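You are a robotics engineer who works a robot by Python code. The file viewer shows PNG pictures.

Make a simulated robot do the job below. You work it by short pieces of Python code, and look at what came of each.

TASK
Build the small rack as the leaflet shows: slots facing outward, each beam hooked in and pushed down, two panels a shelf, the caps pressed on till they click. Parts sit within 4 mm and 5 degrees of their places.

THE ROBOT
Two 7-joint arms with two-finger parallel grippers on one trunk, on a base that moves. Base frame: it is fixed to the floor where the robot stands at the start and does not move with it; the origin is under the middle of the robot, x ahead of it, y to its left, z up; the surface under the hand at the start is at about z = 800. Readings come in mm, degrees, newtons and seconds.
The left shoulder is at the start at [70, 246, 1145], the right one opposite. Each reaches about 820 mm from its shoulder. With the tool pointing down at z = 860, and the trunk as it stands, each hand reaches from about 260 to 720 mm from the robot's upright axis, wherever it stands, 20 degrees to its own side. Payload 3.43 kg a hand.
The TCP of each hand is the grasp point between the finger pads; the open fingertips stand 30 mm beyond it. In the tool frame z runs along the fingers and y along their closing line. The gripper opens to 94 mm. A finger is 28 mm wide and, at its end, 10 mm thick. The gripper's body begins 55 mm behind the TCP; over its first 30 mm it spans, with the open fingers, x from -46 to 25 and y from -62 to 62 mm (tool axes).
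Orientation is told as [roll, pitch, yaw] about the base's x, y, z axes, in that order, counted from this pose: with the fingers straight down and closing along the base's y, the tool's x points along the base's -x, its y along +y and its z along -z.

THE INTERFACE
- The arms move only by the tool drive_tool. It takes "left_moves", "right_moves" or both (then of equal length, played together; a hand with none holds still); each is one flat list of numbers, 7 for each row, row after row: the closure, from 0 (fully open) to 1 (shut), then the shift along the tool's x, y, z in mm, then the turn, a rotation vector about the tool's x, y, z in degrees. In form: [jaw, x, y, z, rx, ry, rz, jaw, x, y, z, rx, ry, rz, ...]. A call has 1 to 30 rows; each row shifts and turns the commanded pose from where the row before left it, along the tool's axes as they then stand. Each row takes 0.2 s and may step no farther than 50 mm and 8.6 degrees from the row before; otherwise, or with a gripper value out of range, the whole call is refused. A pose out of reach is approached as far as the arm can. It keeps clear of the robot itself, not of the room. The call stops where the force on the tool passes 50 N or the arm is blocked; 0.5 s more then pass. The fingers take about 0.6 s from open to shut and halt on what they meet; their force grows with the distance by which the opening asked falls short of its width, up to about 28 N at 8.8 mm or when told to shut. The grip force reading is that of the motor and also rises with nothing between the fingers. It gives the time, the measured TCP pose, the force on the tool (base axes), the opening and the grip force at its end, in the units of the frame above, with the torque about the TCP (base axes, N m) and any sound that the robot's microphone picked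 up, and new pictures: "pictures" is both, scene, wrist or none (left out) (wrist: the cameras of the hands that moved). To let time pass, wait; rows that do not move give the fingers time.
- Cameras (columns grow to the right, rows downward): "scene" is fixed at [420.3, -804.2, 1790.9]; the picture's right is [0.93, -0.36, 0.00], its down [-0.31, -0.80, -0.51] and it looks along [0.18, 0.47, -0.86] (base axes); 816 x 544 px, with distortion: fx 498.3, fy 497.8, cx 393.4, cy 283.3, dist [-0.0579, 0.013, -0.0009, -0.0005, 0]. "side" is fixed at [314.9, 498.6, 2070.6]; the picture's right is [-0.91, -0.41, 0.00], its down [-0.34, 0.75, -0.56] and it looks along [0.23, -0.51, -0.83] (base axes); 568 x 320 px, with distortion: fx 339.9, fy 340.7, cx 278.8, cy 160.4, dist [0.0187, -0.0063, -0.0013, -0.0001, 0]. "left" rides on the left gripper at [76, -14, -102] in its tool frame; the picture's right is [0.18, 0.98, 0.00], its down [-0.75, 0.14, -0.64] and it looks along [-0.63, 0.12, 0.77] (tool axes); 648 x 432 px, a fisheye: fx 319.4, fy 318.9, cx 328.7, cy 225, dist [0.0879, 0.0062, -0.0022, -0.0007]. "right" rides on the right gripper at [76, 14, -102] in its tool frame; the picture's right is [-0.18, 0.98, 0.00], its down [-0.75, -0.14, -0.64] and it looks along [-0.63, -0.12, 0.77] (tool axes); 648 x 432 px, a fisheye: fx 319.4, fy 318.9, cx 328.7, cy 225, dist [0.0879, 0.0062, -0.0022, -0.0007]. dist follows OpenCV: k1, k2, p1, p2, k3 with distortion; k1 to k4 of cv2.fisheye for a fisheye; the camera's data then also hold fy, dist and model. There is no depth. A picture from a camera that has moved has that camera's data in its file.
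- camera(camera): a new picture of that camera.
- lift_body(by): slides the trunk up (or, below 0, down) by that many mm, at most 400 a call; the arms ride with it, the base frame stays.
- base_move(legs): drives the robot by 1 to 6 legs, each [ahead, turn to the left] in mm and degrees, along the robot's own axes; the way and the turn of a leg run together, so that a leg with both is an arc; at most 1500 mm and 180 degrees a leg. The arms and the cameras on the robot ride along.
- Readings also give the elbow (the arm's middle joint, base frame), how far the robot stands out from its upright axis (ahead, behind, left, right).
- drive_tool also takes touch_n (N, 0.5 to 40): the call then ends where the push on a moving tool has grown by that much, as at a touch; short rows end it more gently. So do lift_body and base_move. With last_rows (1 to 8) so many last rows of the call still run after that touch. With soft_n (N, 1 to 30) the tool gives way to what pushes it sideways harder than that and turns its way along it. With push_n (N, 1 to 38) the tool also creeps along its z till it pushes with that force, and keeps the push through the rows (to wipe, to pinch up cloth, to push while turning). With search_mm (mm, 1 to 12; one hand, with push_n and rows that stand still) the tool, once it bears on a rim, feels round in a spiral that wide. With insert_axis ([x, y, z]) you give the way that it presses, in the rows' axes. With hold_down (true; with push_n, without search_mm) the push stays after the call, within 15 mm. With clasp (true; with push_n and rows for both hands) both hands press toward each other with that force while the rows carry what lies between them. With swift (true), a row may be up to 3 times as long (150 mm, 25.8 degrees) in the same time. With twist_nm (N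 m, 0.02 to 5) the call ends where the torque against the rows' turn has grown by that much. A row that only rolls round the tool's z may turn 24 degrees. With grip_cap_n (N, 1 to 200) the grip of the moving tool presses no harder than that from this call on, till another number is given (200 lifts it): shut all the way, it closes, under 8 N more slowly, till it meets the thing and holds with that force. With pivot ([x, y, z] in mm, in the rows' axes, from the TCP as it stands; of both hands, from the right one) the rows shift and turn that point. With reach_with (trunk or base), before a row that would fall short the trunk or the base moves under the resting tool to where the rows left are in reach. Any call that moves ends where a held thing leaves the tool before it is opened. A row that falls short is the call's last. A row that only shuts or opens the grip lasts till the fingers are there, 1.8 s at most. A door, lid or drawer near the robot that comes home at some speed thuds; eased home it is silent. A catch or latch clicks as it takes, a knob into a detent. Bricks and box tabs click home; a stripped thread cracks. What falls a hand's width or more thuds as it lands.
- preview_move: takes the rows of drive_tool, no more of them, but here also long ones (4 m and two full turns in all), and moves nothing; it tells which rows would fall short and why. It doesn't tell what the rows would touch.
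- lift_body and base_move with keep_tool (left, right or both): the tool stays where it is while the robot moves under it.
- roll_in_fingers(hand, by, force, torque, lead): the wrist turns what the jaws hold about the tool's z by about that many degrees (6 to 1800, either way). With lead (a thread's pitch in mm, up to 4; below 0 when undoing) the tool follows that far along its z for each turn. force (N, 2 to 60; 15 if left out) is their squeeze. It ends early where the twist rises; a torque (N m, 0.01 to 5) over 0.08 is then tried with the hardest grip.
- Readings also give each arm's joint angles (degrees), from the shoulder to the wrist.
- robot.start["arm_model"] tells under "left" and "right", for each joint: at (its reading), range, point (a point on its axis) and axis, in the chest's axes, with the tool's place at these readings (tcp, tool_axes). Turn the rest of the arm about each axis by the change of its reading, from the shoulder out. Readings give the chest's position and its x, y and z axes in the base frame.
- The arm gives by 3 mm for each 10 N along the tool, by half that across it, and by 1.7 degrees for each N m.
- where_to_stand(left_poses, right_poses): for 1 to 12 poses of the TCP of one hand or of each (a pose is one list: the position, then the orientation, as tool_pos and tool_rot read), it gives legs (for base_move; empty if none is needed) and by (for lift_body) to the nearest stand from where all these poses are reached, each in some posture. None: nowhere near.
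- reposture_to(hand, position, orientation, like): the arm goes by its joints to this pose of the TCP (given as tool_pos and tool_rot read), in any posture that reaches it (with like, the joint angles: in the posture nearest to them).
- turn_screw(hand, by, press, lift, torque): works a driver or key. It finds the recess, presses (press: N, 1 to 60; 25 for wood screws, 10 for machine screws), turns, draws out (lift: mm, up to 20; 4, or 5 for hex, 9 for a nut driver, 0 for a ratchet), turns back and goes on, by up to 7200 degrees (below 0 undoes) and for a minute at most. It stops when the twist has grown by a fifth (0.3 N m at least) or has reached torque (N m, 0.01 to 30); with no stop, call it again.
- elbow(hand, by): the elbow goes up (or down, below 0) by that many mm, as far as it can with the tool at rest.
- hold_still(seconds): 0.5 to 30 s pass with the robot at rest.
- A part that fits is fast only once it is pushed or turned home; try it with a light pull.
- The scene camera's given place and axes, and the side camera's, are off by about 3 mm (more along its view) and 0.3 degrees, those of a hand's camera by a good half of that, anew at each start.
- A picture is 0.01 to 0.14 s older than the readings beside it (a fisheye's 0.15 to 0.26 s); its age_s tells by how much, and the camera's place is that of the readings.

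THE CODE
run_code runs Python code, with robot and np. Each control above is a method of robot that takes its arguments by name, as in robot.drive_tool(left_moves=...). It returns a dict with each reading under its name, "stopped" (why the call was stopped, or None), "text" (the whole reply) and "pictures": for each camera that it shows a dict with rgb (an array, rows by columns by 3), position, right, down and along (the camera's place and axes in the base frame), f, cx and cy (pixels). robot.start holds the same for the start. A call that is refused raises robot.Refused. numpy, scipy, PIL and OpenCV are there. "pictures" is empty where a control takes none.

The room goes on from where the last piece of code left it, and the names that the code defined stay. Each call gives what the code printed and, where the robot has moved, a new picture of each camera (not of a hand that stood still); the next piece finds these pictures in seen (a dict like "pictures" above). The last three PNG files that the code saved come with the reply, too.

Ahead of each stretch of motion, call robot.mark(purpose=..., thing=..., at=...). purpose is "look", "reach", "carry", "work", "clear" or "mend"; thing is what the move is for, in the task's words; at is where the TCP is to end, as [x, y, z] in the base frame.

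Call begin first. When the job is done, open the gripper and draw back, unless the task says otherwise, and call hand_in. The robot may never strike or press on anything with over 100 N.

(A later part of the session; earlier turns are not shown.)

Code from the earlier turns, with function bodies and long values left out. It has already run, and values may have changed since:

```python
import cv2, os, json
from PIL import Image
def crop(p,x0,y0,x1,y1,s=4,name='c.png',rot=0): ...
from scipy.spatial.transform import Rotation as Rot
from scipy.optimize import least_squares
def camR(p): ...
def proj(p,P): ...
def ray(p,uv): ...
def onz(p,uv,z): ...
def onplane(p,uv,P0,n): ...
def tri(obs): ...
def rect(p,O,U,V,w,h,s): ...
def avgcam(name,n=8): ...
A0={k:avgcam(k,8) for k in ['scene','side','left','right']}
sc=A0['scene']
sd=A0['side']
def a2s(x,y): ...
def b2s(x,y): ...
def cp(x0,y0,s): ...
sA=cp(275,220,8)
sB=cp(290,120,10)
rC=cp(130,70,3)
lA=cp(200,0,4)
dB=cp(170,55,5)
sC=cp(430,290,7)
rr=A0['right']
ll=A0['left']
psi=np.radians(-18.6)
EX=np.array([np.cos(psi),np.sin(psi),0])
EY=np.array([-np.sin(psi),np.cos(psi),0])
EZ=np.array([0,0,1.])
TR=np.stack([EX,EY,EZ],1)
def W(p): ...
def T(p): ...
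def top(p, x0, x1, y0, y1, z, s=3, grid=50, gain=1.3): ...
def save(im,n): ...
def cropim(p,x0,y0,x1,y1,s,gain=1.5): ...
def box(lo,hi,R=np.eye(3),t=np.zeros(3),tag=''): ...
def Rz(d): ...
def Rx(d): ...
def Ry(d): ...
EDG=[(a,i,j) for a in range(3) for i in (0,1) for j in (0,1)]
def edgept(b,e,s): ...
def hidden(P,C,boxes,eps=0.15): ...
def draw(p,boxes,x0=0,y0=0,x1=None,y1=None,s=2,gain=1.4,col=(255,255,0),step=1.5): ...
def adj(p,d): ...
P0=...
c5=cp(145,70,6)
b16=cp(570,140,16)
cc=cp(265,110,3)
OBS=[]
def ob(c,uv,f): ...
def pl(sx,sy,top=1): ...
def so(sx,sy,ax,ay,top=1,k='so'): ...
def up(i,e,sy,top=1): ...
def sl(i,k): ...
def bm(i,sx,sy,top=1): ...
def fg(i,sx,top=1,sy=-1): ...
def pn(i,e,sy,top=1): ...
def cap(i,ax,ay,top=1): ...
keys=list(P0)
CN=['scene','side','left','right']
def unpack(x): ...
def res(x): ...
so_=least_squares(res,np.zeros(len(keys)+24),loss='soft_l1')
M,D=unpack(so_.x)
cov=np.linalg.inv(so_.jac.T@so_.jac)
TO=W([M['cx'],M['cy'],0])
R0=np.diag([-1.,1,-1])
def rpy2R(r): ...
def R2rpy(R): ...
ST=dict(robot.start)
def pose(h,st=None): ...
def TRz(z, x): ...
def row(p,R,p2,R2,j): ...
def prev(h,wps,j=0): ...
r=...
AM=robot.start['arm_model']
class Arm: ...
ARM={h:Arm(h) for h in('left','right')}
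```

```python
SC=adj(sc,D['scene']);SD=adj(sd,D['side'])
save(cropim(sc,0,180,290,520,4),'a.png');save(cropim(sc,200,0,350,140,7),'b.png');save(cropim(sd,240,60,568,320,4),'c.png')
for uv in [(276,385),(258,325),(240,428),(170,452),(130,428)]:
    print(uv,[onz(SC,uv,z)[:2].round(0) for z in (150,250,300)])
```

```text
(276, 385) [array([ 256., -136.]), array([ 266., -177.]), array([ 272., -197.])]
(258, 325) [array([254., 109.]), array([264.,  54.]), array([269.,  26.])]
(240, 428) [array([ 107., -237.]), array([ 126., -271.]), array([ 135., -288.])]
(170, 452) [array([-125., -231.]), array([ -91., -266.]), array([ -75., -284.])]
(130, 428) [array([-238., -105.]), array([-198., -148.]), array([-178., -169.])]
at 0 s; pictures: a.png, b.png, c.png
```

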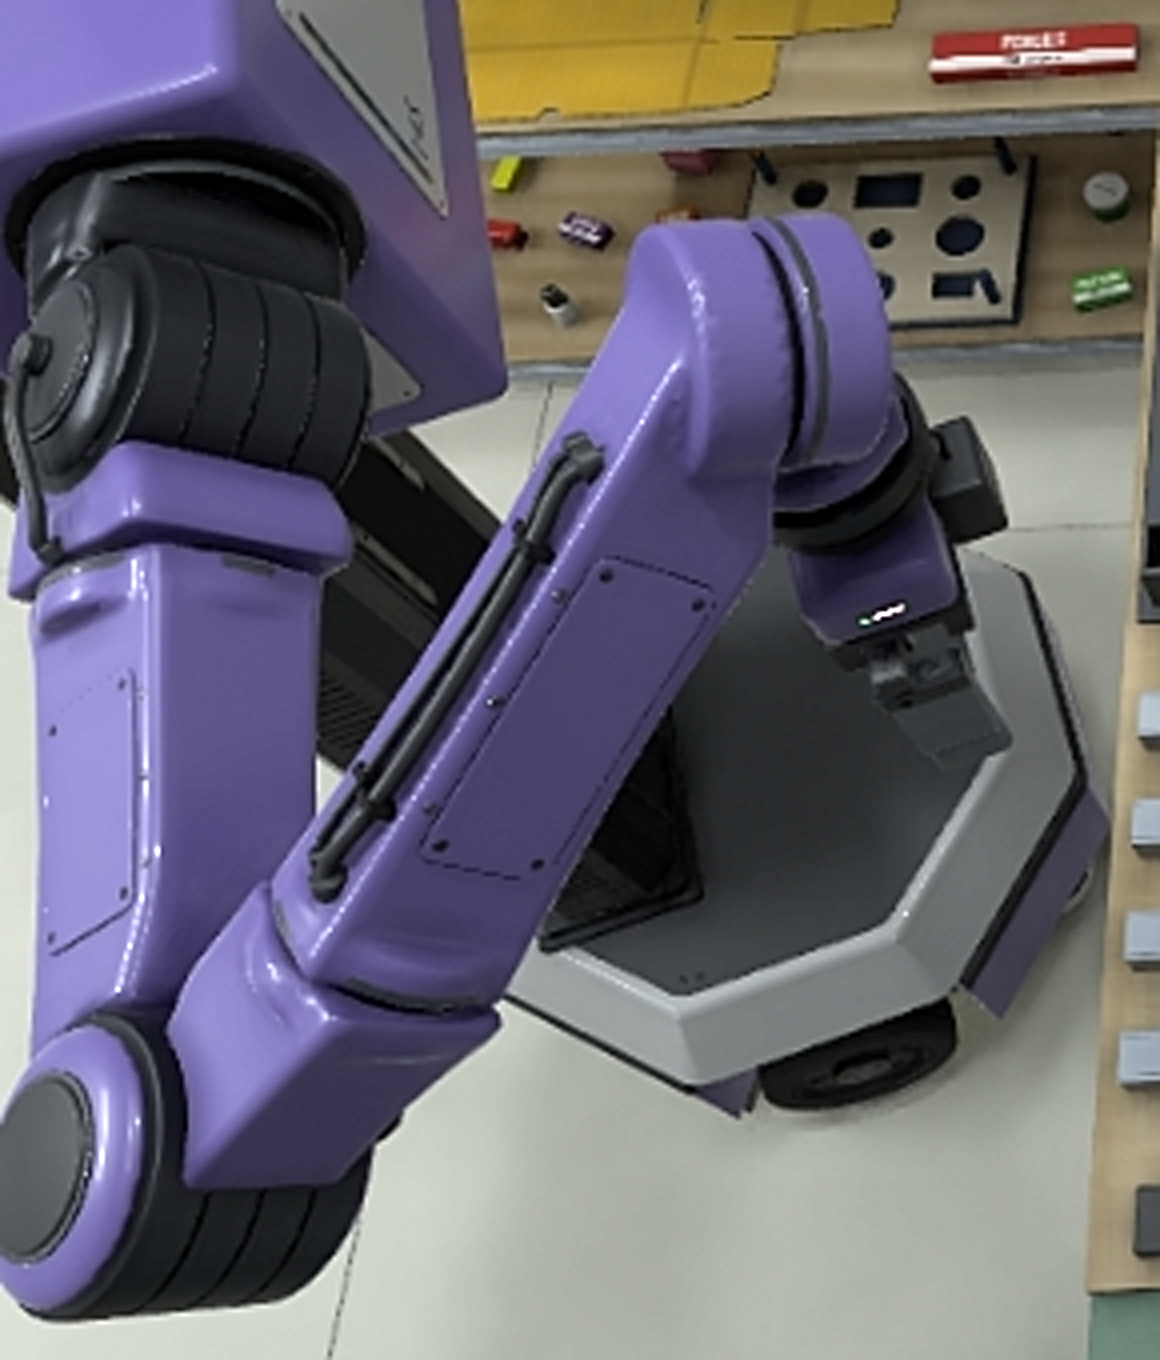

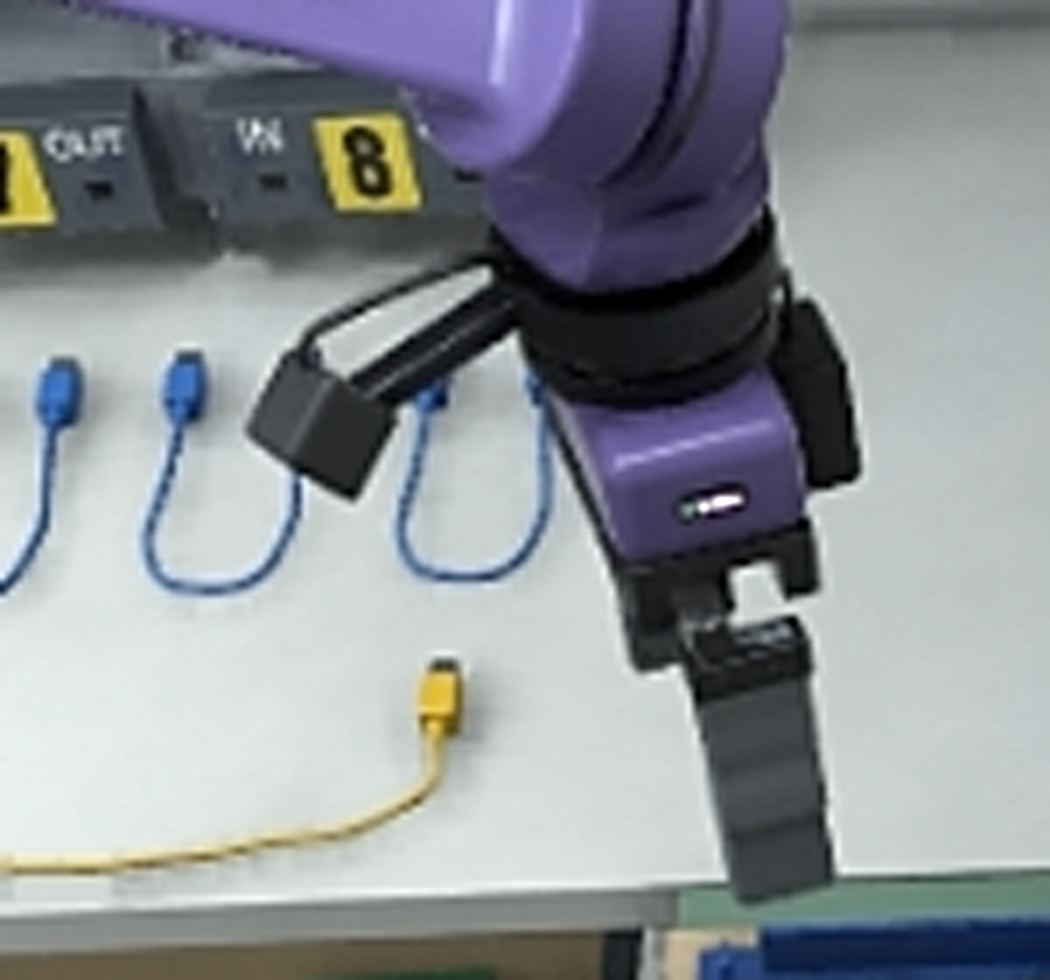

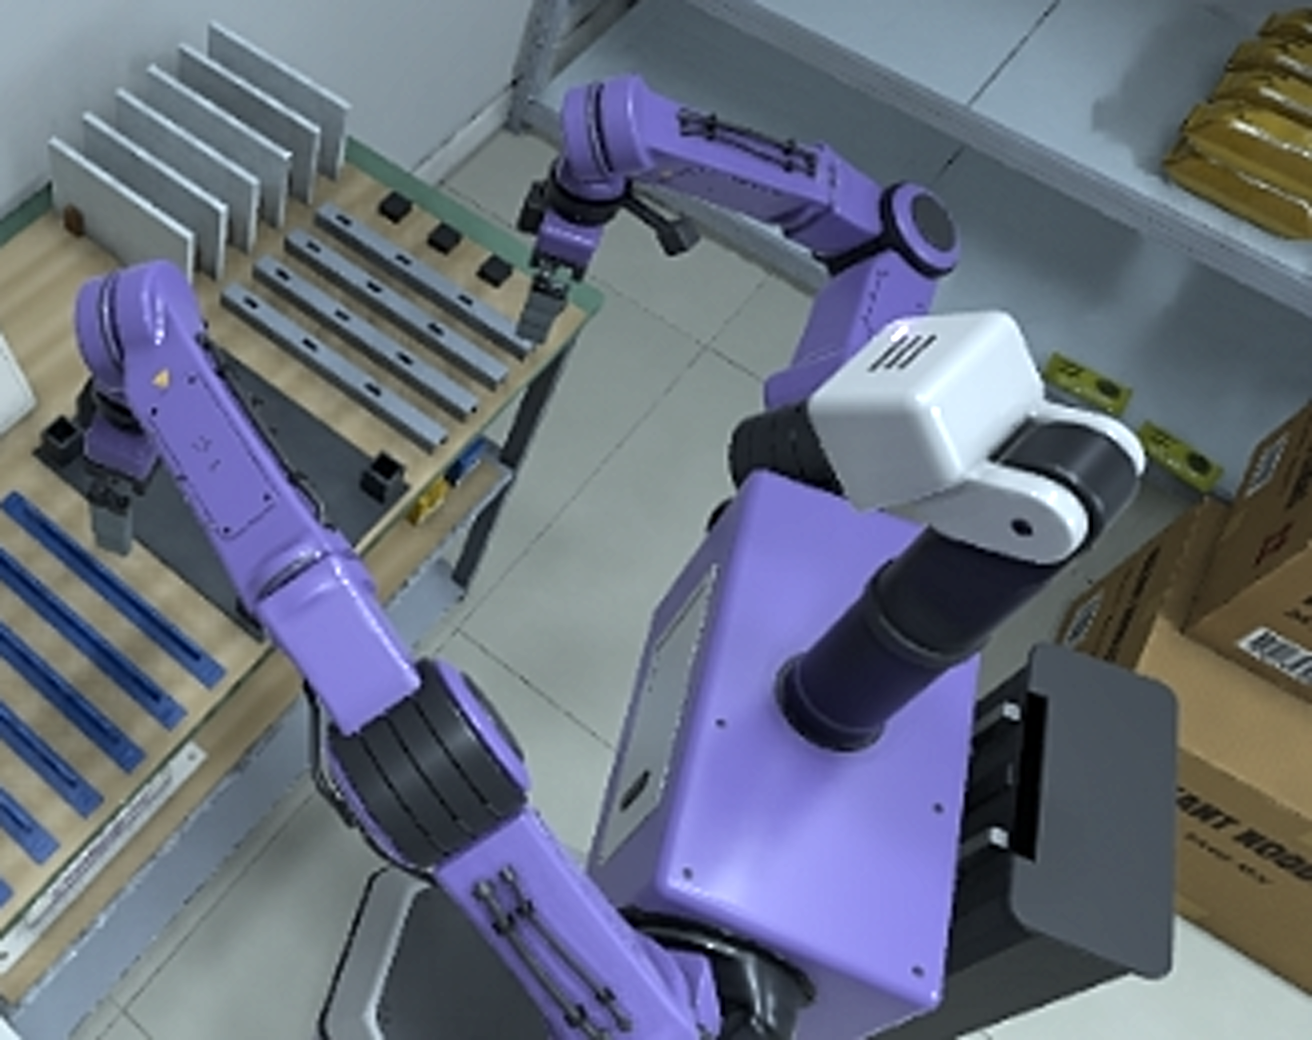

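```python
def handboxes(h,p,R,op=94):
    s=-1 if h=='left' else 1;B=[]
    for k in(-1,1):
        a,b=sorted([k*op/2,k*(op/2+10)]);B.append(box([-14,a,0],[14,b,30],R,p,'tip'))
        a,b=sorted([k*op/2,k*(op/2+15)]);B.append(box([-16,a,-55],[16,b,0],R,p,'finger'))
    B.append(box([-25,-62,-72],[25,62,-55],R,p,'rail'))
    B.append(box([-25,-52,-115],[25,52,-72],R,p,'body'))
    B.append(box([-47,-20,-120],[-25,20,-72],R,p,'pack'))
    B.append(box([-36,-36,-150],[36,36,-115],R,p,'flange'))
    Rc=np.array([[-.184*s,.983,0],[-.753,-.141*s,-.643],[-.632,-.118*s,.766]]).T
    B.append(box([-14,-14,-28],[14,14,0],R@Rc,p+R@np.array([76,14*s,-102]),'cam'))
    return B
def ball(p,c,r,im,x0,y0,s,col=(0,255,255)):
    uv=proj(p,c);d=np.linalg.norm(c-p['position']);cv2.circle(im,(int((uv[0]-x0+.5)*s),int((uv[1]-y0+.5)*s)),int(p['f']*r/((c-p['position'])@p['along'])*s),col,1)
def chest(st=None):
    st=st or ST;return np.array(st['chest position'],float),np.array(st['chest axes'],float).T
def armpts(h,st=None):
    st=st or ST;c,Rc=chest(st);p,R,P,A=ARM[h].fk(st[h+'_joint angles']);return P@Rc.T+c
B=handboxes('left',*pose('left'))+handboxes('right',*pose('right'))+[box([-45,-165,-200],[150,165,80],np.eye(3),chest()[0])]
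im=draw(SC,B,200,0,350,140,7);ball(SC,armpts('left')[5],50,im,200,0,7);save(im,'a.png')
im=draw(SC,B,0,60,290,520,3);ball(SC,armpts('right')[5],50,im,0,60,3);ball(SC,armpts('right')[3],60,im,0,60,3);save(im,'b.png')
im=draw(SD,B,240,60,500,320,5)
for h in ARM: ball(SD,armpts(h)[5],50,im,240,60,5);ball(SD,armpts(h)[3],60,im,240,60,5)
save(im,'c.png')
```

```text
at 0 s; pictures: a.png, b.png, c.png
```

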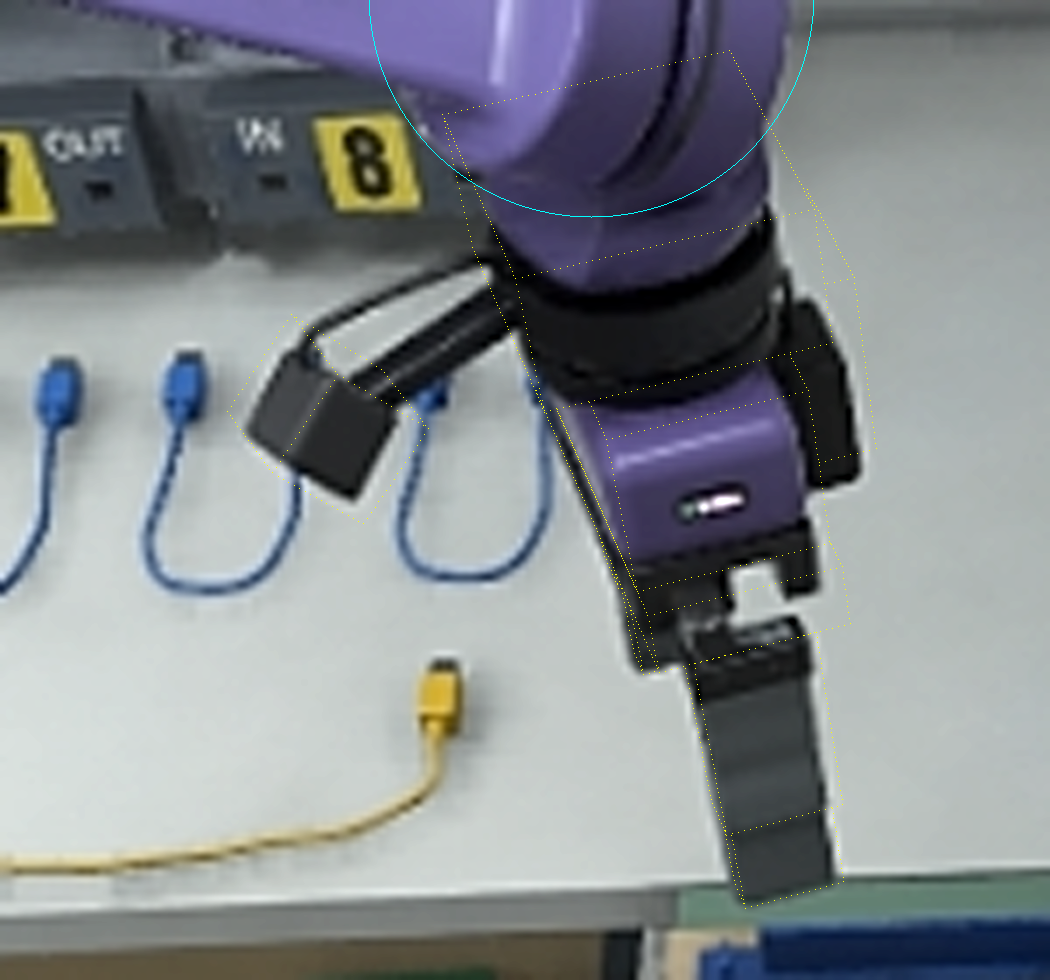

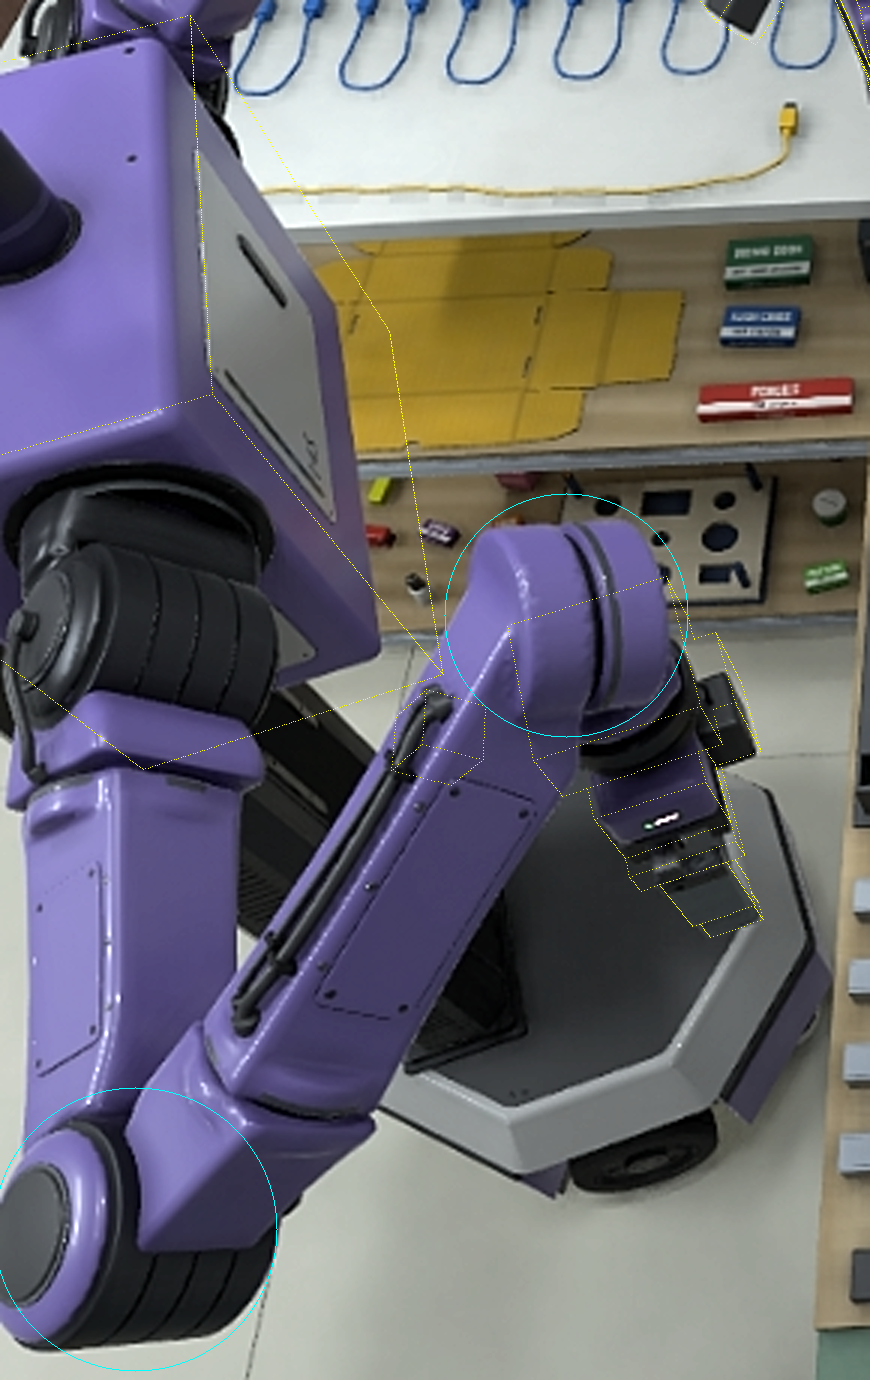

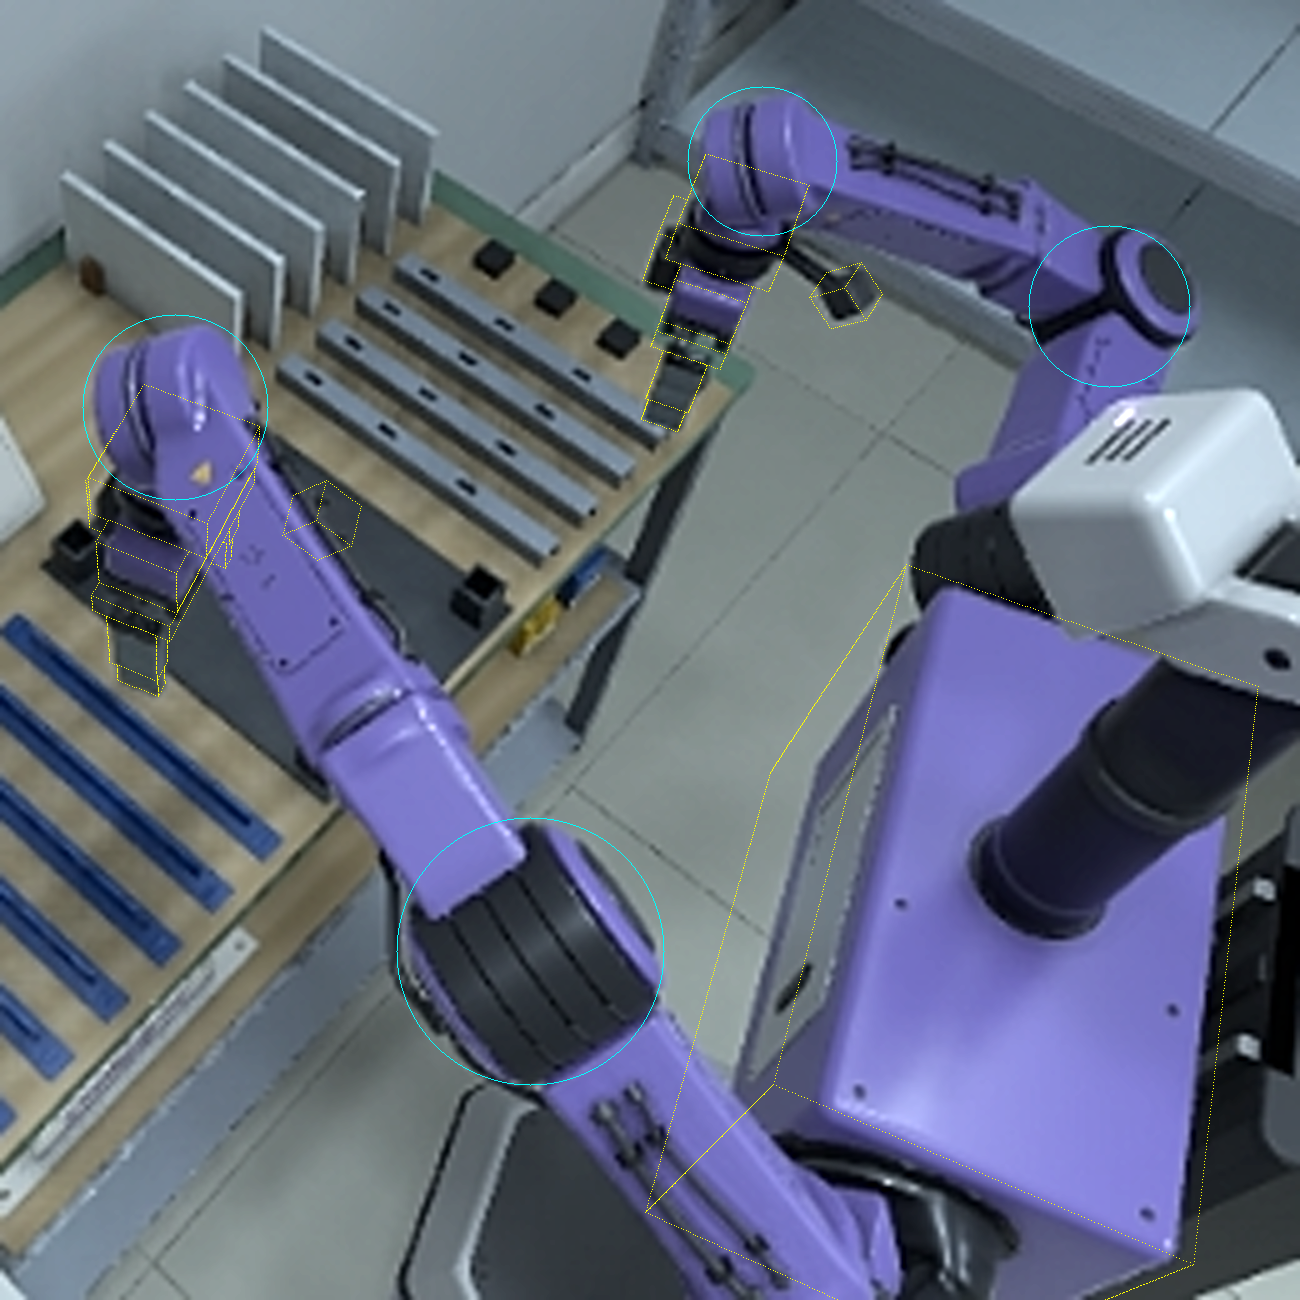

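```python
def rotv(ax,ang):
    ang=np.asarray(ang,float);return Rot.from_rotvec(ang[...,None].reshape(-1,1)*np.asarray(ax,float)).as_matrix()
def wrap(a): return (a+180)%360-180
SW=np.radians(np.arange(-180,180,6.))
RNG=ARM['left'].rng
def ik(h,p,R,sw=SW):
    # p,R in chest frame; returns joints (n,7), elbow (n,3), wrist, swivel
    s=1 if h=='left' else -1
    S=np.array([70,246.3*s,0.]);Wc=p-190*R[:,2];v=Wc-S;d=np.linalg.norm(v)
    a=np.array([-30,0,-290.]);b=np.array([30,0,-334.]);la=np.linalg.norm(a);lb=np.linalg.norm(b)
    c=(d*d-la*la-lb*lb)/(2*la*lb)
    if abs(c)>=1: return None
    # q4 turns about +y in the zero pose
    g=np.arccos(c);g0=np.arctan2(30,290)+np.arctan2(30,334)
    q4=g+g0;R4=rotv([0,1,0],q4)[0];w0=a+R4@b
    u=v/d;u0=w0/np.linalg.norm(w0);n0=np.array([0,1.,0]);F0=np.stack([u0,n0,np.cross(u0,n0)],1)
    e1=np.array([0,0,-1.])+u*u[2];e1/=np.linalg.norm(e1);e2=np.cross(u,e1)*(1)
    ep=np.cos(sw)[:,None]*e1+np.sin(sw)[:,None]*e2*s   # elbow direction: 0 = down
    sg=np.sign(a@F0[:,2]);f3=ep*sg;n=np.cross(f3,u)
    F=np.stack([np.broadcast_to(u,n.shape),n,f3],2);R3=F@F0.T
    E=S+R3@a
    eu=Rot.from_matrix(R3).as_euler('YXZ',degrees=True);out=[]
    Rw=np.transpose(R3@R4,(0,2,1))@R@R0.T
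    cb=Rw[:,2,2];c6=(cb-.25)/.75;ok=c6>-1;c6=np.clip(c6,-1,1)
    ax6=np.array([0,-.866,.5*s])
    for alt in(0,1):
        e=eu if alt==0 else np.stack([eu[:,0]+180,180-eu[:,1],eu[:,2]+180],1)
        for s6 in(1,-1):
            q6=s6*np.arccos(c6);R6=rotv(ax6,q6);z6=R6[:,:,2]
            al=np.arctan2(Rw[:,1,2],Rw[:,0,2])-np.arctan2(z6[:,1],z6[:,0])
            R7=np.transpose(rotv([0,0,1],al)@R6,(0,2,1))@Rw;ga=np.arctan2(R7[:,1,0],R7[:,0,0])
            q=wrap(np.stack([-e[:,0],s*e[:,1],s*e[:,2],np.full(len(sw),np.degrees(q4)),s*np.degrees(al),np.degrees(q6),s*np.degrees(ga)],1))
            mg=np.minimum(q-RNG[:,0],RNG[:,1]-q);mg[~ok]=-99
            out.append((q,E,np.degrees(sw),mg))
    q,E,sws,mg=[np.concatenate(x) for x in zip(*out)]
    return dict(q=q,E=E,W=Wc,S=S,sw=sws,mg=mg,d=d)
for h in ARM:
    c,Rc=chest();p,R=pose(h);r=ik(h,Rc.T@(p-c),Rc.T@R,np.radians(np.arange(-180,180,.5)))
    i=np.argmin(np.abs(r['q']-ST[h+'_joint angles']).sum(1));print(h,r['q'][i].round(1),ST[h+'_joint angles'],r['sw'][i],r['E'][i]+c,ST[h+'_elbow'])
    print(np.abs(ARM[h].fk(r['q'][i])[0]-Rc.T@(p-c)).max())
print(T([0.7,-3.1,0]))
```

```text
left [ 136.    -5.9   44.4   55.8    7.6 -105.4   72.6] [136.1, -5.8, 44.6, 55.8, 7.5, -105.6, 72.9] 152.5 [ 283.79481481  195.24293277 1336.6921621 ] [282.7, 194.9, 1336.4]
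0.341733383215411
right [ 124.   103.3   84.7  131.3   -9.5 -156.    98.6] [123.7, 103.5, 85.2, 131.4, -9.0, -156.5, 98.7] 73.5 [  40.08462939 -535.81629532 1122.24896389] [37.1, -534.9, 1123.3]
1.3629345145545813
[-608.69187603   44.03734972    0.        ]
at 0 s; pictures: none, as the robot has not moved
```

```python
def Rt(z,x):
    z=np.array(z,float);z/=np.linalg.norm(z);x=np.array(x,float);x-=z*(x@z);x/=np.linalg.norm(x)
    return np.stack([x,np.cross(z,x),z],1)
def sdf(P,b):
    L=(P-b['t'])@b['R'];c=(b['lo']+b['hi'])/2;hh=(b['hi']-b['lo'])/2;q=np.abs(L-c)-hh
    return np.linalg.norm(np.maximum(q,0),axis=-1)+np.minimum(q.max(-1),0)
Z0=810
TABLE=box([-175,-510,700],[450,530,Z0],tag='table')
LEAF=box([-3,78,0],[3,500,300],Ry(30),[205,0,810],'leaf')
def postbox(sx,sy): return box([sx*140-11,sy*100-11,816],[sx*140+11,sy*100+11,1126],tag='post')
POSTS=[postbox(a,b) for a in(-1,1) for b in(-1,1)]
def panbox(i): return box([177.5,-144.3-56.2*i-4.6,810],[398,-144.3-56.2*i+4.6,932],tag='panel%d'%i)
PANS=[panbox(i) for i in range(6)]
CH=box([-50,-148,-175],[135,148,80])
def armscore(h,p,R,stand,obst,full=False):
    bx,by,hd,zc=stand;Rc=Rz(hd);c=np.array([bx,by,zc])
    r=ik(h,Rc.T@(p-c),Rc.T@R)
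    if r is None: return -100-max(0,np.linalg.norm(Rc.T@(p-190*R[:,2]-c)-[70,246*(1 if h=='left' else -1),0])-627)
    m=r['mg'].copy();m[:,3]=np.minimum((r['q'][:,3]-14)*1.0,144-r['q'][:,3]);jm=m.min(1)
    k=np.where((jm>-30)&(r['sw']>-30))[0]
    if len(k)==0: return -60
    E=r['E'][k];ts=np.linspace(0,1,8)[None,:,None]
    F=E[:,None]+ts*(r['W']-E)[:,None];U=r['S']+ts[:,3:]*(E-r['S'])[:,None]
    P=np.concatenate([F,U],1);rad=np.array([62,55,50,45,45,45,45,47]+[55]*5)
    cl=(sdf(P,CH)-rad+10).min(1);Pw=P@Rc.T+c
    for b in obst: cl=np.minimum(cl,(sdf(Pw,b)-rad).min(1))
    sc_=np.minimum(jm[k],cl);i=np.argmax(sc_)
    if full: return sc_,r['sw'][k],r['q'][k],cl
    return sc_[i]
DN=[0,0,-1]
def tilt(a): return np.array([np.sin(np.radians(a)),0,-np.cos(np.radians(a))])
TK={}
for i in(0,1): TK['Lpick%d'%i]=[('left',np.array([0,-186-58*i,842.]),Rt(DN,[-1,0,0]),[TABLE]+PANS)]
for i in(2,3): TK['Rpick%d'%i]=[('right',np.array([0,-186-58*i,842.]),Rt(DN,[-1,0,0]),[TABLE]+PANS)]
for sx in(-1,1):
    TK['Lpost%d'%sx]=[('left',np.array([140*sx,121,990.]),Rt([0,-1,0],DN),[TABLE,LEAF])]
    TK['Rpost%d'%sx]=[('right',np.array([140*sx,-121,990.]),Rt([0,1,0],DN),[TABLE]+PANS)]
for i in(0,5): TK['Lbeam%d'%i]=[('left',np.array([-50,181+58*i,844.]),Rt(DN,[-1,0,0]),[TABLE]+POSTS)]
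for sy in(-1,1):
  for z in(945,1180): TK['Rbeam%d_%d'%(sy,z)]=[('right',np.array([0,115*sy,z]),Rt(DN,[xx,0,0]),[TABLE]+POSTS) for xx in(-1,1)]
for i in(0,5): TK['Rpan%d'%i]=[('right',np.array([265,-144-56*i,935.]),Rt(tilt(a),[xx,0,0]),[TABLE]+POSTS) for xx in(-1,1) for a in(0,15)]
for X in(-5,-128):
  for z in(915,1095): TK['Rshelf%d_%d'%(X,z)]=[('right',np.array([X,-25*xx,z]),Rt([1,0,0],[0,xx,0]),[TABLE]+POSTS) for xx in(-1,1)]
TK['cap']=[(h,np.array([140,100,1170.]),Rt(DN,[-1,0,0]),[TABLE]) for h in['right']]
TK['cappick']=[('right',np.array([-132,-431,842.]),Rt(DN,[-1,0,0]),[TABLE])]
def evalstand(s,keys=None): return {k:max(armscore(h,p,R,s,o) for h,p,R,o in TK[k]) for k in (keys or TK)}
import time;t=time.time()
for s in[(-609,44,18.6,1145),(-500,-50,0,1145),(-480,-80,0,1145),(-480,-80,10,1200)]:
    print(s,{k:int(v) for k,v in evalstand(s).items()})
print(time.time()-t)
```

```text
(-609, 44, 18.6, 1145) {'Lpick0': -269, 'Lpick1': -306, 'Rpick2': 57, 'Rpick3': 63, 'Lpost-1': 51, 'Rpost-1': 28, 'Lpost1': -249, 'Rpost1': -113, 'Lbeam0': 19, 'Lbeam5': 26, 'Rbeam-1_945': 49, 'Rbeam-1_1180': 33, 'Rbeam1_945': 38, 'Rbeam1_1180': 37, 'Rpan0': -153, 'Rpan5': -200, 'Rshelf-5_915': 20, 'Rshelf-5_1095': 16, 'Rshelf-128_915': 16, 'Rshelf-128_1095': -1, 'cap': -167, 'cappick': 37}
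(-500, -50, 0, 1145) {'Lpick0': 10, 'Lpick1': -13, 'Rpick2': 43, 'Rpick3': 44, 'Lpost-1': 20, 'Rpost-1': 15, 'Lpost1': 29, 'Rpost1': 22, 'Lbeam0': 31, 'Lbeam5': 53, 'Rbeam-1_945': 48, 'Rbeam-1_1180': 42, 'Rbeam1_945': 1, 'Rbeam1_1180': -108, 'Rpan0': -136, 'Rpan5': -131, 'Rshelf-5_915': 28, 'Rshelf-5_1095': 20, 'Rshelf-128_915': 31, 'Rshelf-128_1095': 10, 'cap': -199, 'cappick': 19}
(-480, -80, 0, 1145) {'Lpick0': 19, 'Lpick1': 5, 'Rpick2': 38, 'Rpick3': 38, 'Lpost-1': 18, 'Rpost-1': 12, 'Lpost1': 36, 'Rpost1': 22, 'Lbeam0': 26, 'Lbeam5': 53, 'Rbeam-1_945': 47, 'Rbeam-1_1180': 41, 'Rbeam1_945': -4, 'Rbeam1_1180': -115, 'Rpan0': -125, 'Rpan5': -107, 'Rshelf-5_915': 24, 'Rshelf-5_1095': 17, 'Rshelf-128_915': 24, 'Rshelf-128_1095': -10, 'cap': -201, 'cappick': 13}
(-480, -80, 10, 1200) {'Lpick0': 0, 'Lpick1': -112, 'Rpick2': 33, 'Rpick3': 33, 'Lpost-1': 32, 'Rpost-1': 11, 'Lpost1': -117, 'Rpost1': 22, 'Lbeam0': 40, 'Lbeam5': 62, 'Rbeam-1_945': 37, 'Rbeam-1_1180': 44, 'Rbeam1_945': 17, 'Rbeam1_1180': 13, 'Rpan0': 14, 'Rpan5': 30, 'Rshelf-5_915': 28, 'Rshelf-5_1095': 22, 'Rshelf-128_915': 33, 'Rshelf-128_1095': 5, 'cap': -145, 'cappick': 12}
0.348052978515625
at 0 s; pictures: none, as the robot has not moved
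```

```python
RR=adj(rr,D['right']);LL=adj(ll,D['left'])
def oct_(r,z):
    a=np.radians(np.arange(22.5,400,45));V=np.stack([r*np.cos(a),r*np.sin(a),np.full(len(a),z)],1)+[0.7,-3.1,0]
    return np.concatenate([np.linspace(V[i],V[i+1],60) for i in range(8)])
def dots(im,p,P,x0,y0,s,col):
    for u,v in proj(p,P):
        x=int((u-x0+.5)*s);y=int((v-y0+.5)*s)
        if 0<=x<im.shape[1] and 0<=y<im.shape[0]: im[y,x]=col
im=cropim(sc,100,290,310,544,5,1.5).copy()
a=np.radians(np.arange(0,360,.5))
dots(im,SC,oct_(285,190),100,290,5,(255,255,0));dots(im,SC,np.stack([310*np.cos(a),310*np.sin(a)-3,0*a+120],1),100,290,5,(255,0,0))
save(im,'a.png')
B=[box([-175,-505,z-5],[440,525,z],TR,TO) for z in(800,)]
L=np.concatenate([W(np.linspace([-175,y,0],[-175,y,800],200)) for y in(-505,525)]+[W(np.linspace([-175,-505,z],[-175,525,z],400)) for z in(800,500,200,0)])
im=cropim(sd,200,120,420,320,5,1.5).copy();dots(im,SD,L,200,120,5,(255,255,0));save(im,'b.png')
im=cropim(rr,100,0,648,200,2.5,1.3).copy();dots(im,RR,L,100,0,2.5,(255,255,0));save(im,'c.png')
```

```text
at 0 s; pictures: a.png, b.png, c.png
```

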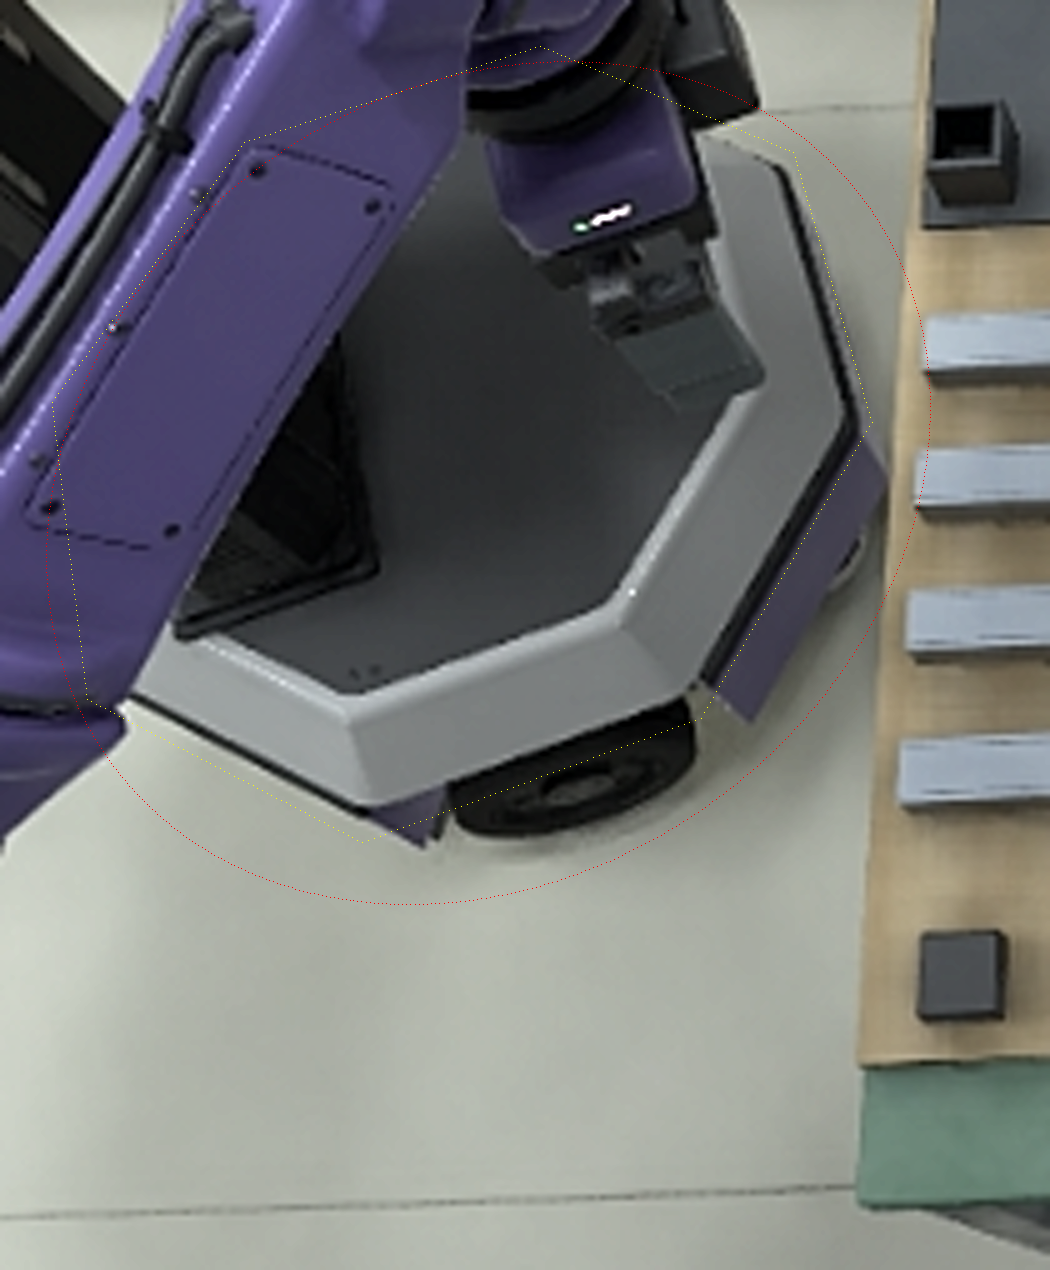

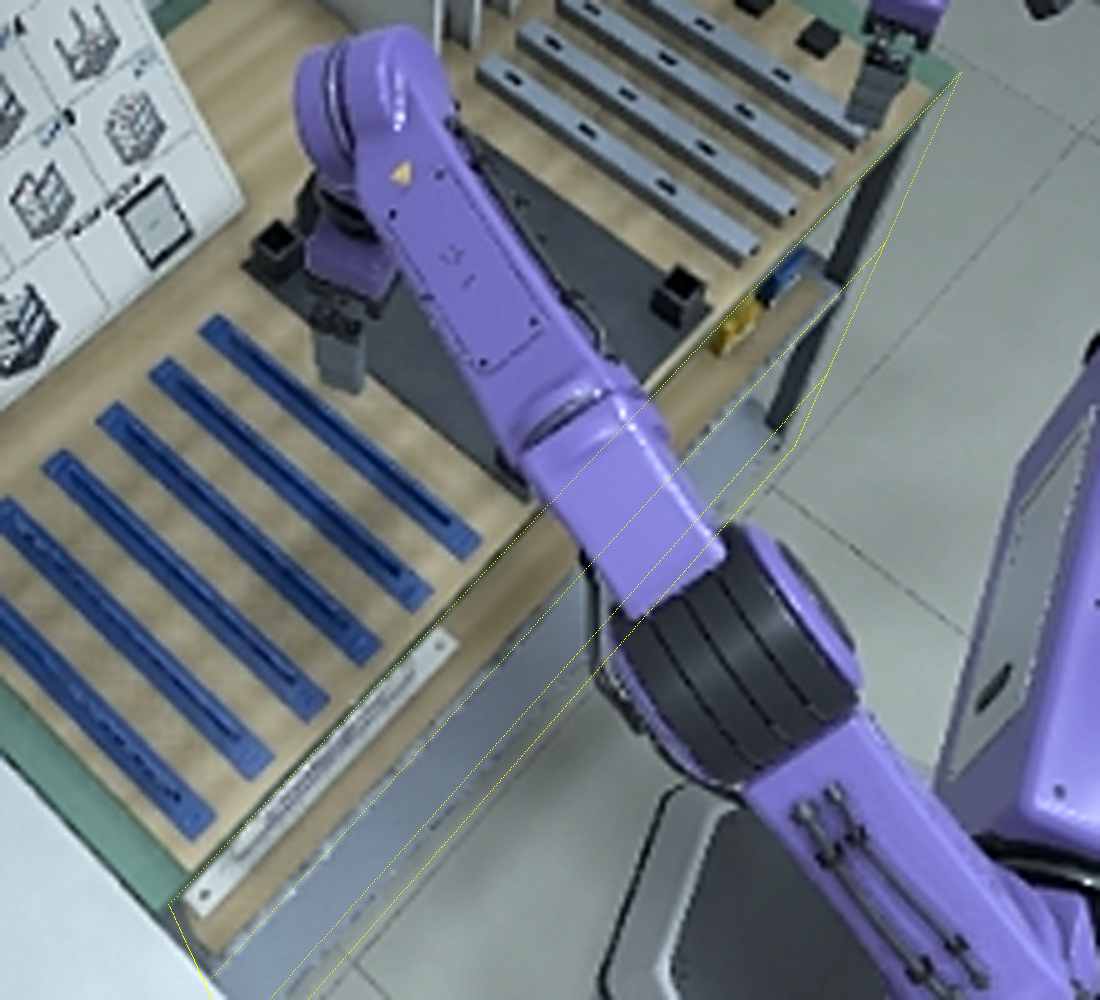

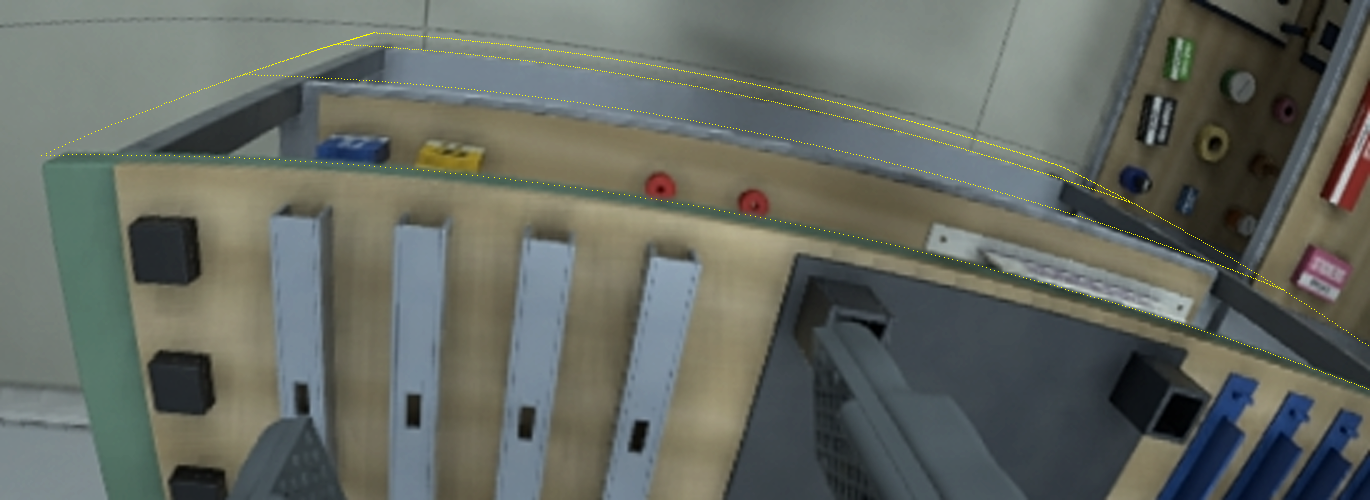

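```python
PH={'posts':[k for k in TK if 'pick' in k[1:5] or 'post' in k],'beams':[k for k in TK if 'beam' in k],'pans':[k for k in TK if 'pan' in k or 'shelf' in k],'caps':['cap','cappick']}
out=[]
t=time.time()
for bx in(-480,):
  for by in(-40,-70,-100,-130,-160):
    for hd in(0,5,10,15,20,30):
        o={}
        for ph,zs in[('posts',(1080,1145)),('beams',(1200,1255)),('pans',(1145,1255)),('caps',(1255,))]:
            o[ph]=max((int(min(evalstand((bx,by,hd,z),PH[ph]).values())),z) for z in zs)
        print(bx,by,hd,o)
print(time.time()-t)
```

```text
-480 -40 0 {'posts': (-4, 1080), 'beams': (7, 1255), 'pans': (-115, 1145), 'caps': (-153, 1255)}
-480 -40 5 {'posts': (-102, 1080), 'beams': (16, 1255), 'pans': (-4, 1145), 'caps': (-132, 1255)}
-480 -40 10 {'posts': (-119, 1080), 'beams': (25, 1255), 'pans': (-1, 1255), 'caps': (-110, 1255)}
-480 -40 15 {'posts': (-136, 1080), 'beams': (30, 1255), 'pans': (1, 1255), 'caps': (18, 1255)}
-480 -40 20 {'posts': (-152, 1080), 'beams': (25, 1255), 'pans': (2, 1255), 'caps': (20, 1255)}
-480 -40 30 {'posts': (-180, 1080), 'beams': (16, 1255), 'pans': (0, 1255), 'caps': (20, 1255)}
-480 -70 0 {'posts': (4, 1080), 'beams': (0, 1255), 'pans': (-122, 1145), 'caps': (-170, 1255)}
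-480 -70 5 {'posts': (-5, 1080), 'beams': (9, 1255), 'pans': (-100, 1145), 'caps': (-149, 1255)}
-480 -70 10 {'posts': (-30, 1080), 'beams': (18, 1255), 'pans': (4, 1255), 'caps': (-128, 1255)}
-480 -70 15 {'posts': (-116, 1080), 'beams': (27, 1255), 'pans': (9, 1255), 'caps': (-106, 1255)}
-480 -70 20 {'posts': (-132, 1080), 'beams': (28, 1255), 'pans': (12, 1255), 'caps': (17, 1255)}
-480 -70 30 {'posts': (-174, 1080), 'beams': (19, 1255), 'pans': (12, 1255), 'caps': (16, 1255)}
-480 -100 0 {'posts': (11, 1145), 'beams': (-101, 1255), 'pans': (-131, 1145), 'caps': (-188, 1255)}
-480 -100 5 {'posts': (2, 1080), 'beams': (0, 1255), 'pans': (-108, 1145), 'caps': (-168, 1255)}
-480 -100 10 {'posts': (-6, 1080), 'beams': (10, 1255), 'pans': (9, 1145), 'caps': (-147, 1255)}
-480 -100 15 {'posts': (-114, 1080), 'beams': (20, 1255), 'pans': (16, 1255), 'caps': (-125, 1255)}
-480 -100 20 {'posts': (-136, 1080), 'beams': (28, 1255), 'pans': (20, 1255), 'caps': (-103, 1255)}
-480 -100 30 {'posts': (-180, 1080), 'beams': (19, 1200), 'pans': (16, 1255), 'caps': (13, 1255)}
-480 -130 0 {'posts': (13, 1145), 'beams': (-123, 1255), 'pans': (-140, 1145), 'caps': (-207, 1255)}
-480 -130 5 {'posts': (9, 1145), 'beams': (-105, 1255), 'pans': (-118, 1145), 'caps': (-187, 1255)}
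-480 -130 10 {'posts': (-101, 1080), 'beams': (0, 1255), 'pans': (9, 1145), 'caps': (-166, 1255)}
-480 -130 15 {'posts': (-122, 1080), 'beams': (11, 1255), 'pans': (16, 1255), 'caps': (-145, 1255)}
-480 -130 20 {'posts': (-143, 1080), 'beams': (21, 1255), 'pans': (21, 1255), 'caps': (-123, 1255)}
-480 -130 30 {'posts': (-187, 1080), 'beams': (-101, 1200), 'pans': (17, 1255), 'caps': (10, 1255)}
-480 -160 0 {'posts': (15, 1145), 'beams': (-146, 1255), 'pans': (-151, 1145), 'caps': (-227, 1255)}
-480 -160 5 {'posts': (5, 1080), 'beams': (-128, 1255), 'pans': (-129, 1145), 'caps': (-207, 1255)}
-480 -160 10 {'posts': (-111, 1080), 'beams': (-109, 1255), 'pans': (-107, 1145), 'caps': (-186, 1255)}
-480 -160 15 {'posts': (-131, 1080), 'beams': (0, 1255), 'pans': (9, 1145), 'caps': (-165, 1255)}
-480 -160 20 {'posts': (-152, 1080), 'beams': (9, 1200), 'pans': (17, 1255), 'caps': (-144, 1255)}
-480 -160 30 {'posts': (-196, 1080), 'beams': (-118, 1200), 'pans': (15, 1255), 'caps': (-100, 1255)}
7.19382119178772
at 0 s; pictures: none, as the robot has not moved
```

```python
im=cropim(sd,330,0,568,320,4,1.5).copy()
a=np.radians(np.arange(0,360,.3))
for z,col in[(0,(255,0,0)),(1050,(255,255,0))]:
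    dots(im,SD,np.stack([620*np.cos(a),620*np.sin(a),0*a+z],1),330,0,4,col)
    dots(im,SD,np.stack([70+620*np.cos(a),-165+620*np.sin(a),0*a+z],1),330,0,4,col)
save(im,'a.png')
for uv in[(372,98),(490,222),(545,225),(568,185),(535,200),(515,310)]:
    print(uv,[onz(SD,uv,z).round(0) for z in(0,400,800)])
for s in[(-482,-85,-3,1145),(-482,-85,-3,1100),(-482,-90,0,1100)]: print(s,{k:int(v) for k,v in evalstand(s,PH['posts']).items()})
for s in[(-482,-85,22,1255),(-482,-85,26,1255),(-482,-85,22,1200)]: print(s,{k:int(v) for k,v in evalstand(s,PH['beams']+PH['pans']+PH['caps']).items()})
for i in range(2):
    r=robot.camera(camera='left');print(r['text'],r['pictures']['left']['position'])
```

```text
(372, 98) [array([  434., -1706.,     0.]), array([  411., -1280.,   400.]), array([ 388., -854.,  800.])]
(490, 222) [array([-576., -929.,    0.]), array([-404., -653.,  400.]), array([-232., -377.,  800.])]
(545, 225) [array([ -902., -1055.,     0.]), array([-667., -755.,  400.]), array([-432., -455.,  800.])]
(568, 185) [array([-1044., -1450.,     0.]), array([ -782., -1073.,   400.]), array([-520., -697.,  800.])]
(535, 200) [array([ -838., -1226.,     0.]), array([-616., -893.,  400.]), array([-393., -560.,  800.])]
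(515, 310) [array([-752., -420.,    0.]), array([-547., -242.,  400.]), array([-341.,  -65.,  800.])]
(-482, -85, -3, 1145) {'Lpick0': 25, 'Lpick1': 12, 'Rpick2': 42, 'Rpick3': 41, 'Lpost-1': 17, 'Rpost-1': 15, 'Lpost1': 40, 'Rpost1': 22}
(-482, -85, -3, 1100) {'Lpick0': 26, 'Lpick1': 13, 'Rpick2': 39, 'Rpick3': 39, 'Lpost-1': 14, 'Rpost-1': 10, 'Lpost1': 45, 'Rpost1': 22}
(-482, -90, 0, 1100) {'Lpick0': 22, 'Lpick1': 9, 'Rpick2': 36, 'Rpick3': 36, 'Lpost-1': 16, 'Rpost-1': 8, 'Lpost1': 39, 'Rpost1': 22}
(-482, -85, 22, 1255) {'Lbeam0': 48, 'Lbeam5': 35, 'Rbeam-1_945': 28, 'Rbeam-1_1180': 28, 'Rbeam1_945': 35, 'Rbeam1_1180': 35, 'Rpan0': 22, 'Rpan5': 44, 'Rshelf-5_915': 21, 'Rshelf-5_1095': 18, 'Rshelf-128_915': 39, 'Rshelf-128_1095': 19, 'cap': 20, 'cappick': 15}
(-482, -85, 26, 1255) {'Lbeam0': 42, 'Lbeam5': 25, 'Rbeam-1_945': 24, 'Rbeam-1_1180': 24, 'Rbeam1_945': 42, 'Rbeam1_1180': 42, 'Rpan0': 27, 'Rpan5': 48, 'Rshelf-5_915': 18, 'Rshelf-5_1095': 18, 'Rshelf-128_915': 37, 'Rshelf-128_1095': 18, 'cap': 33, 'cappick': 15}
(-482, -85, 22, 1200) {'Lbeam0': 51, 'Lbeam5': 44, 'Rbeam-1_945': 25, 'Rbeam-1_1180': 33, 'Rbeam1_945': 36, 'Rbeam1_1180': 33, 'Rpan0': 23, 'Rpan5': 49, 'Rshelf-5_915': 20, 'Rshelf-5_1095': 20, 'Rshelf-128_915': 36, 'Rshelf-128_1095': 15, 'cap': 4, 'cappick': 8}
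taken [ 475.   -21.1 1260.1]
taken [ 475.   -21.1 1260.1]
at 0 s; pictures: a.png
```

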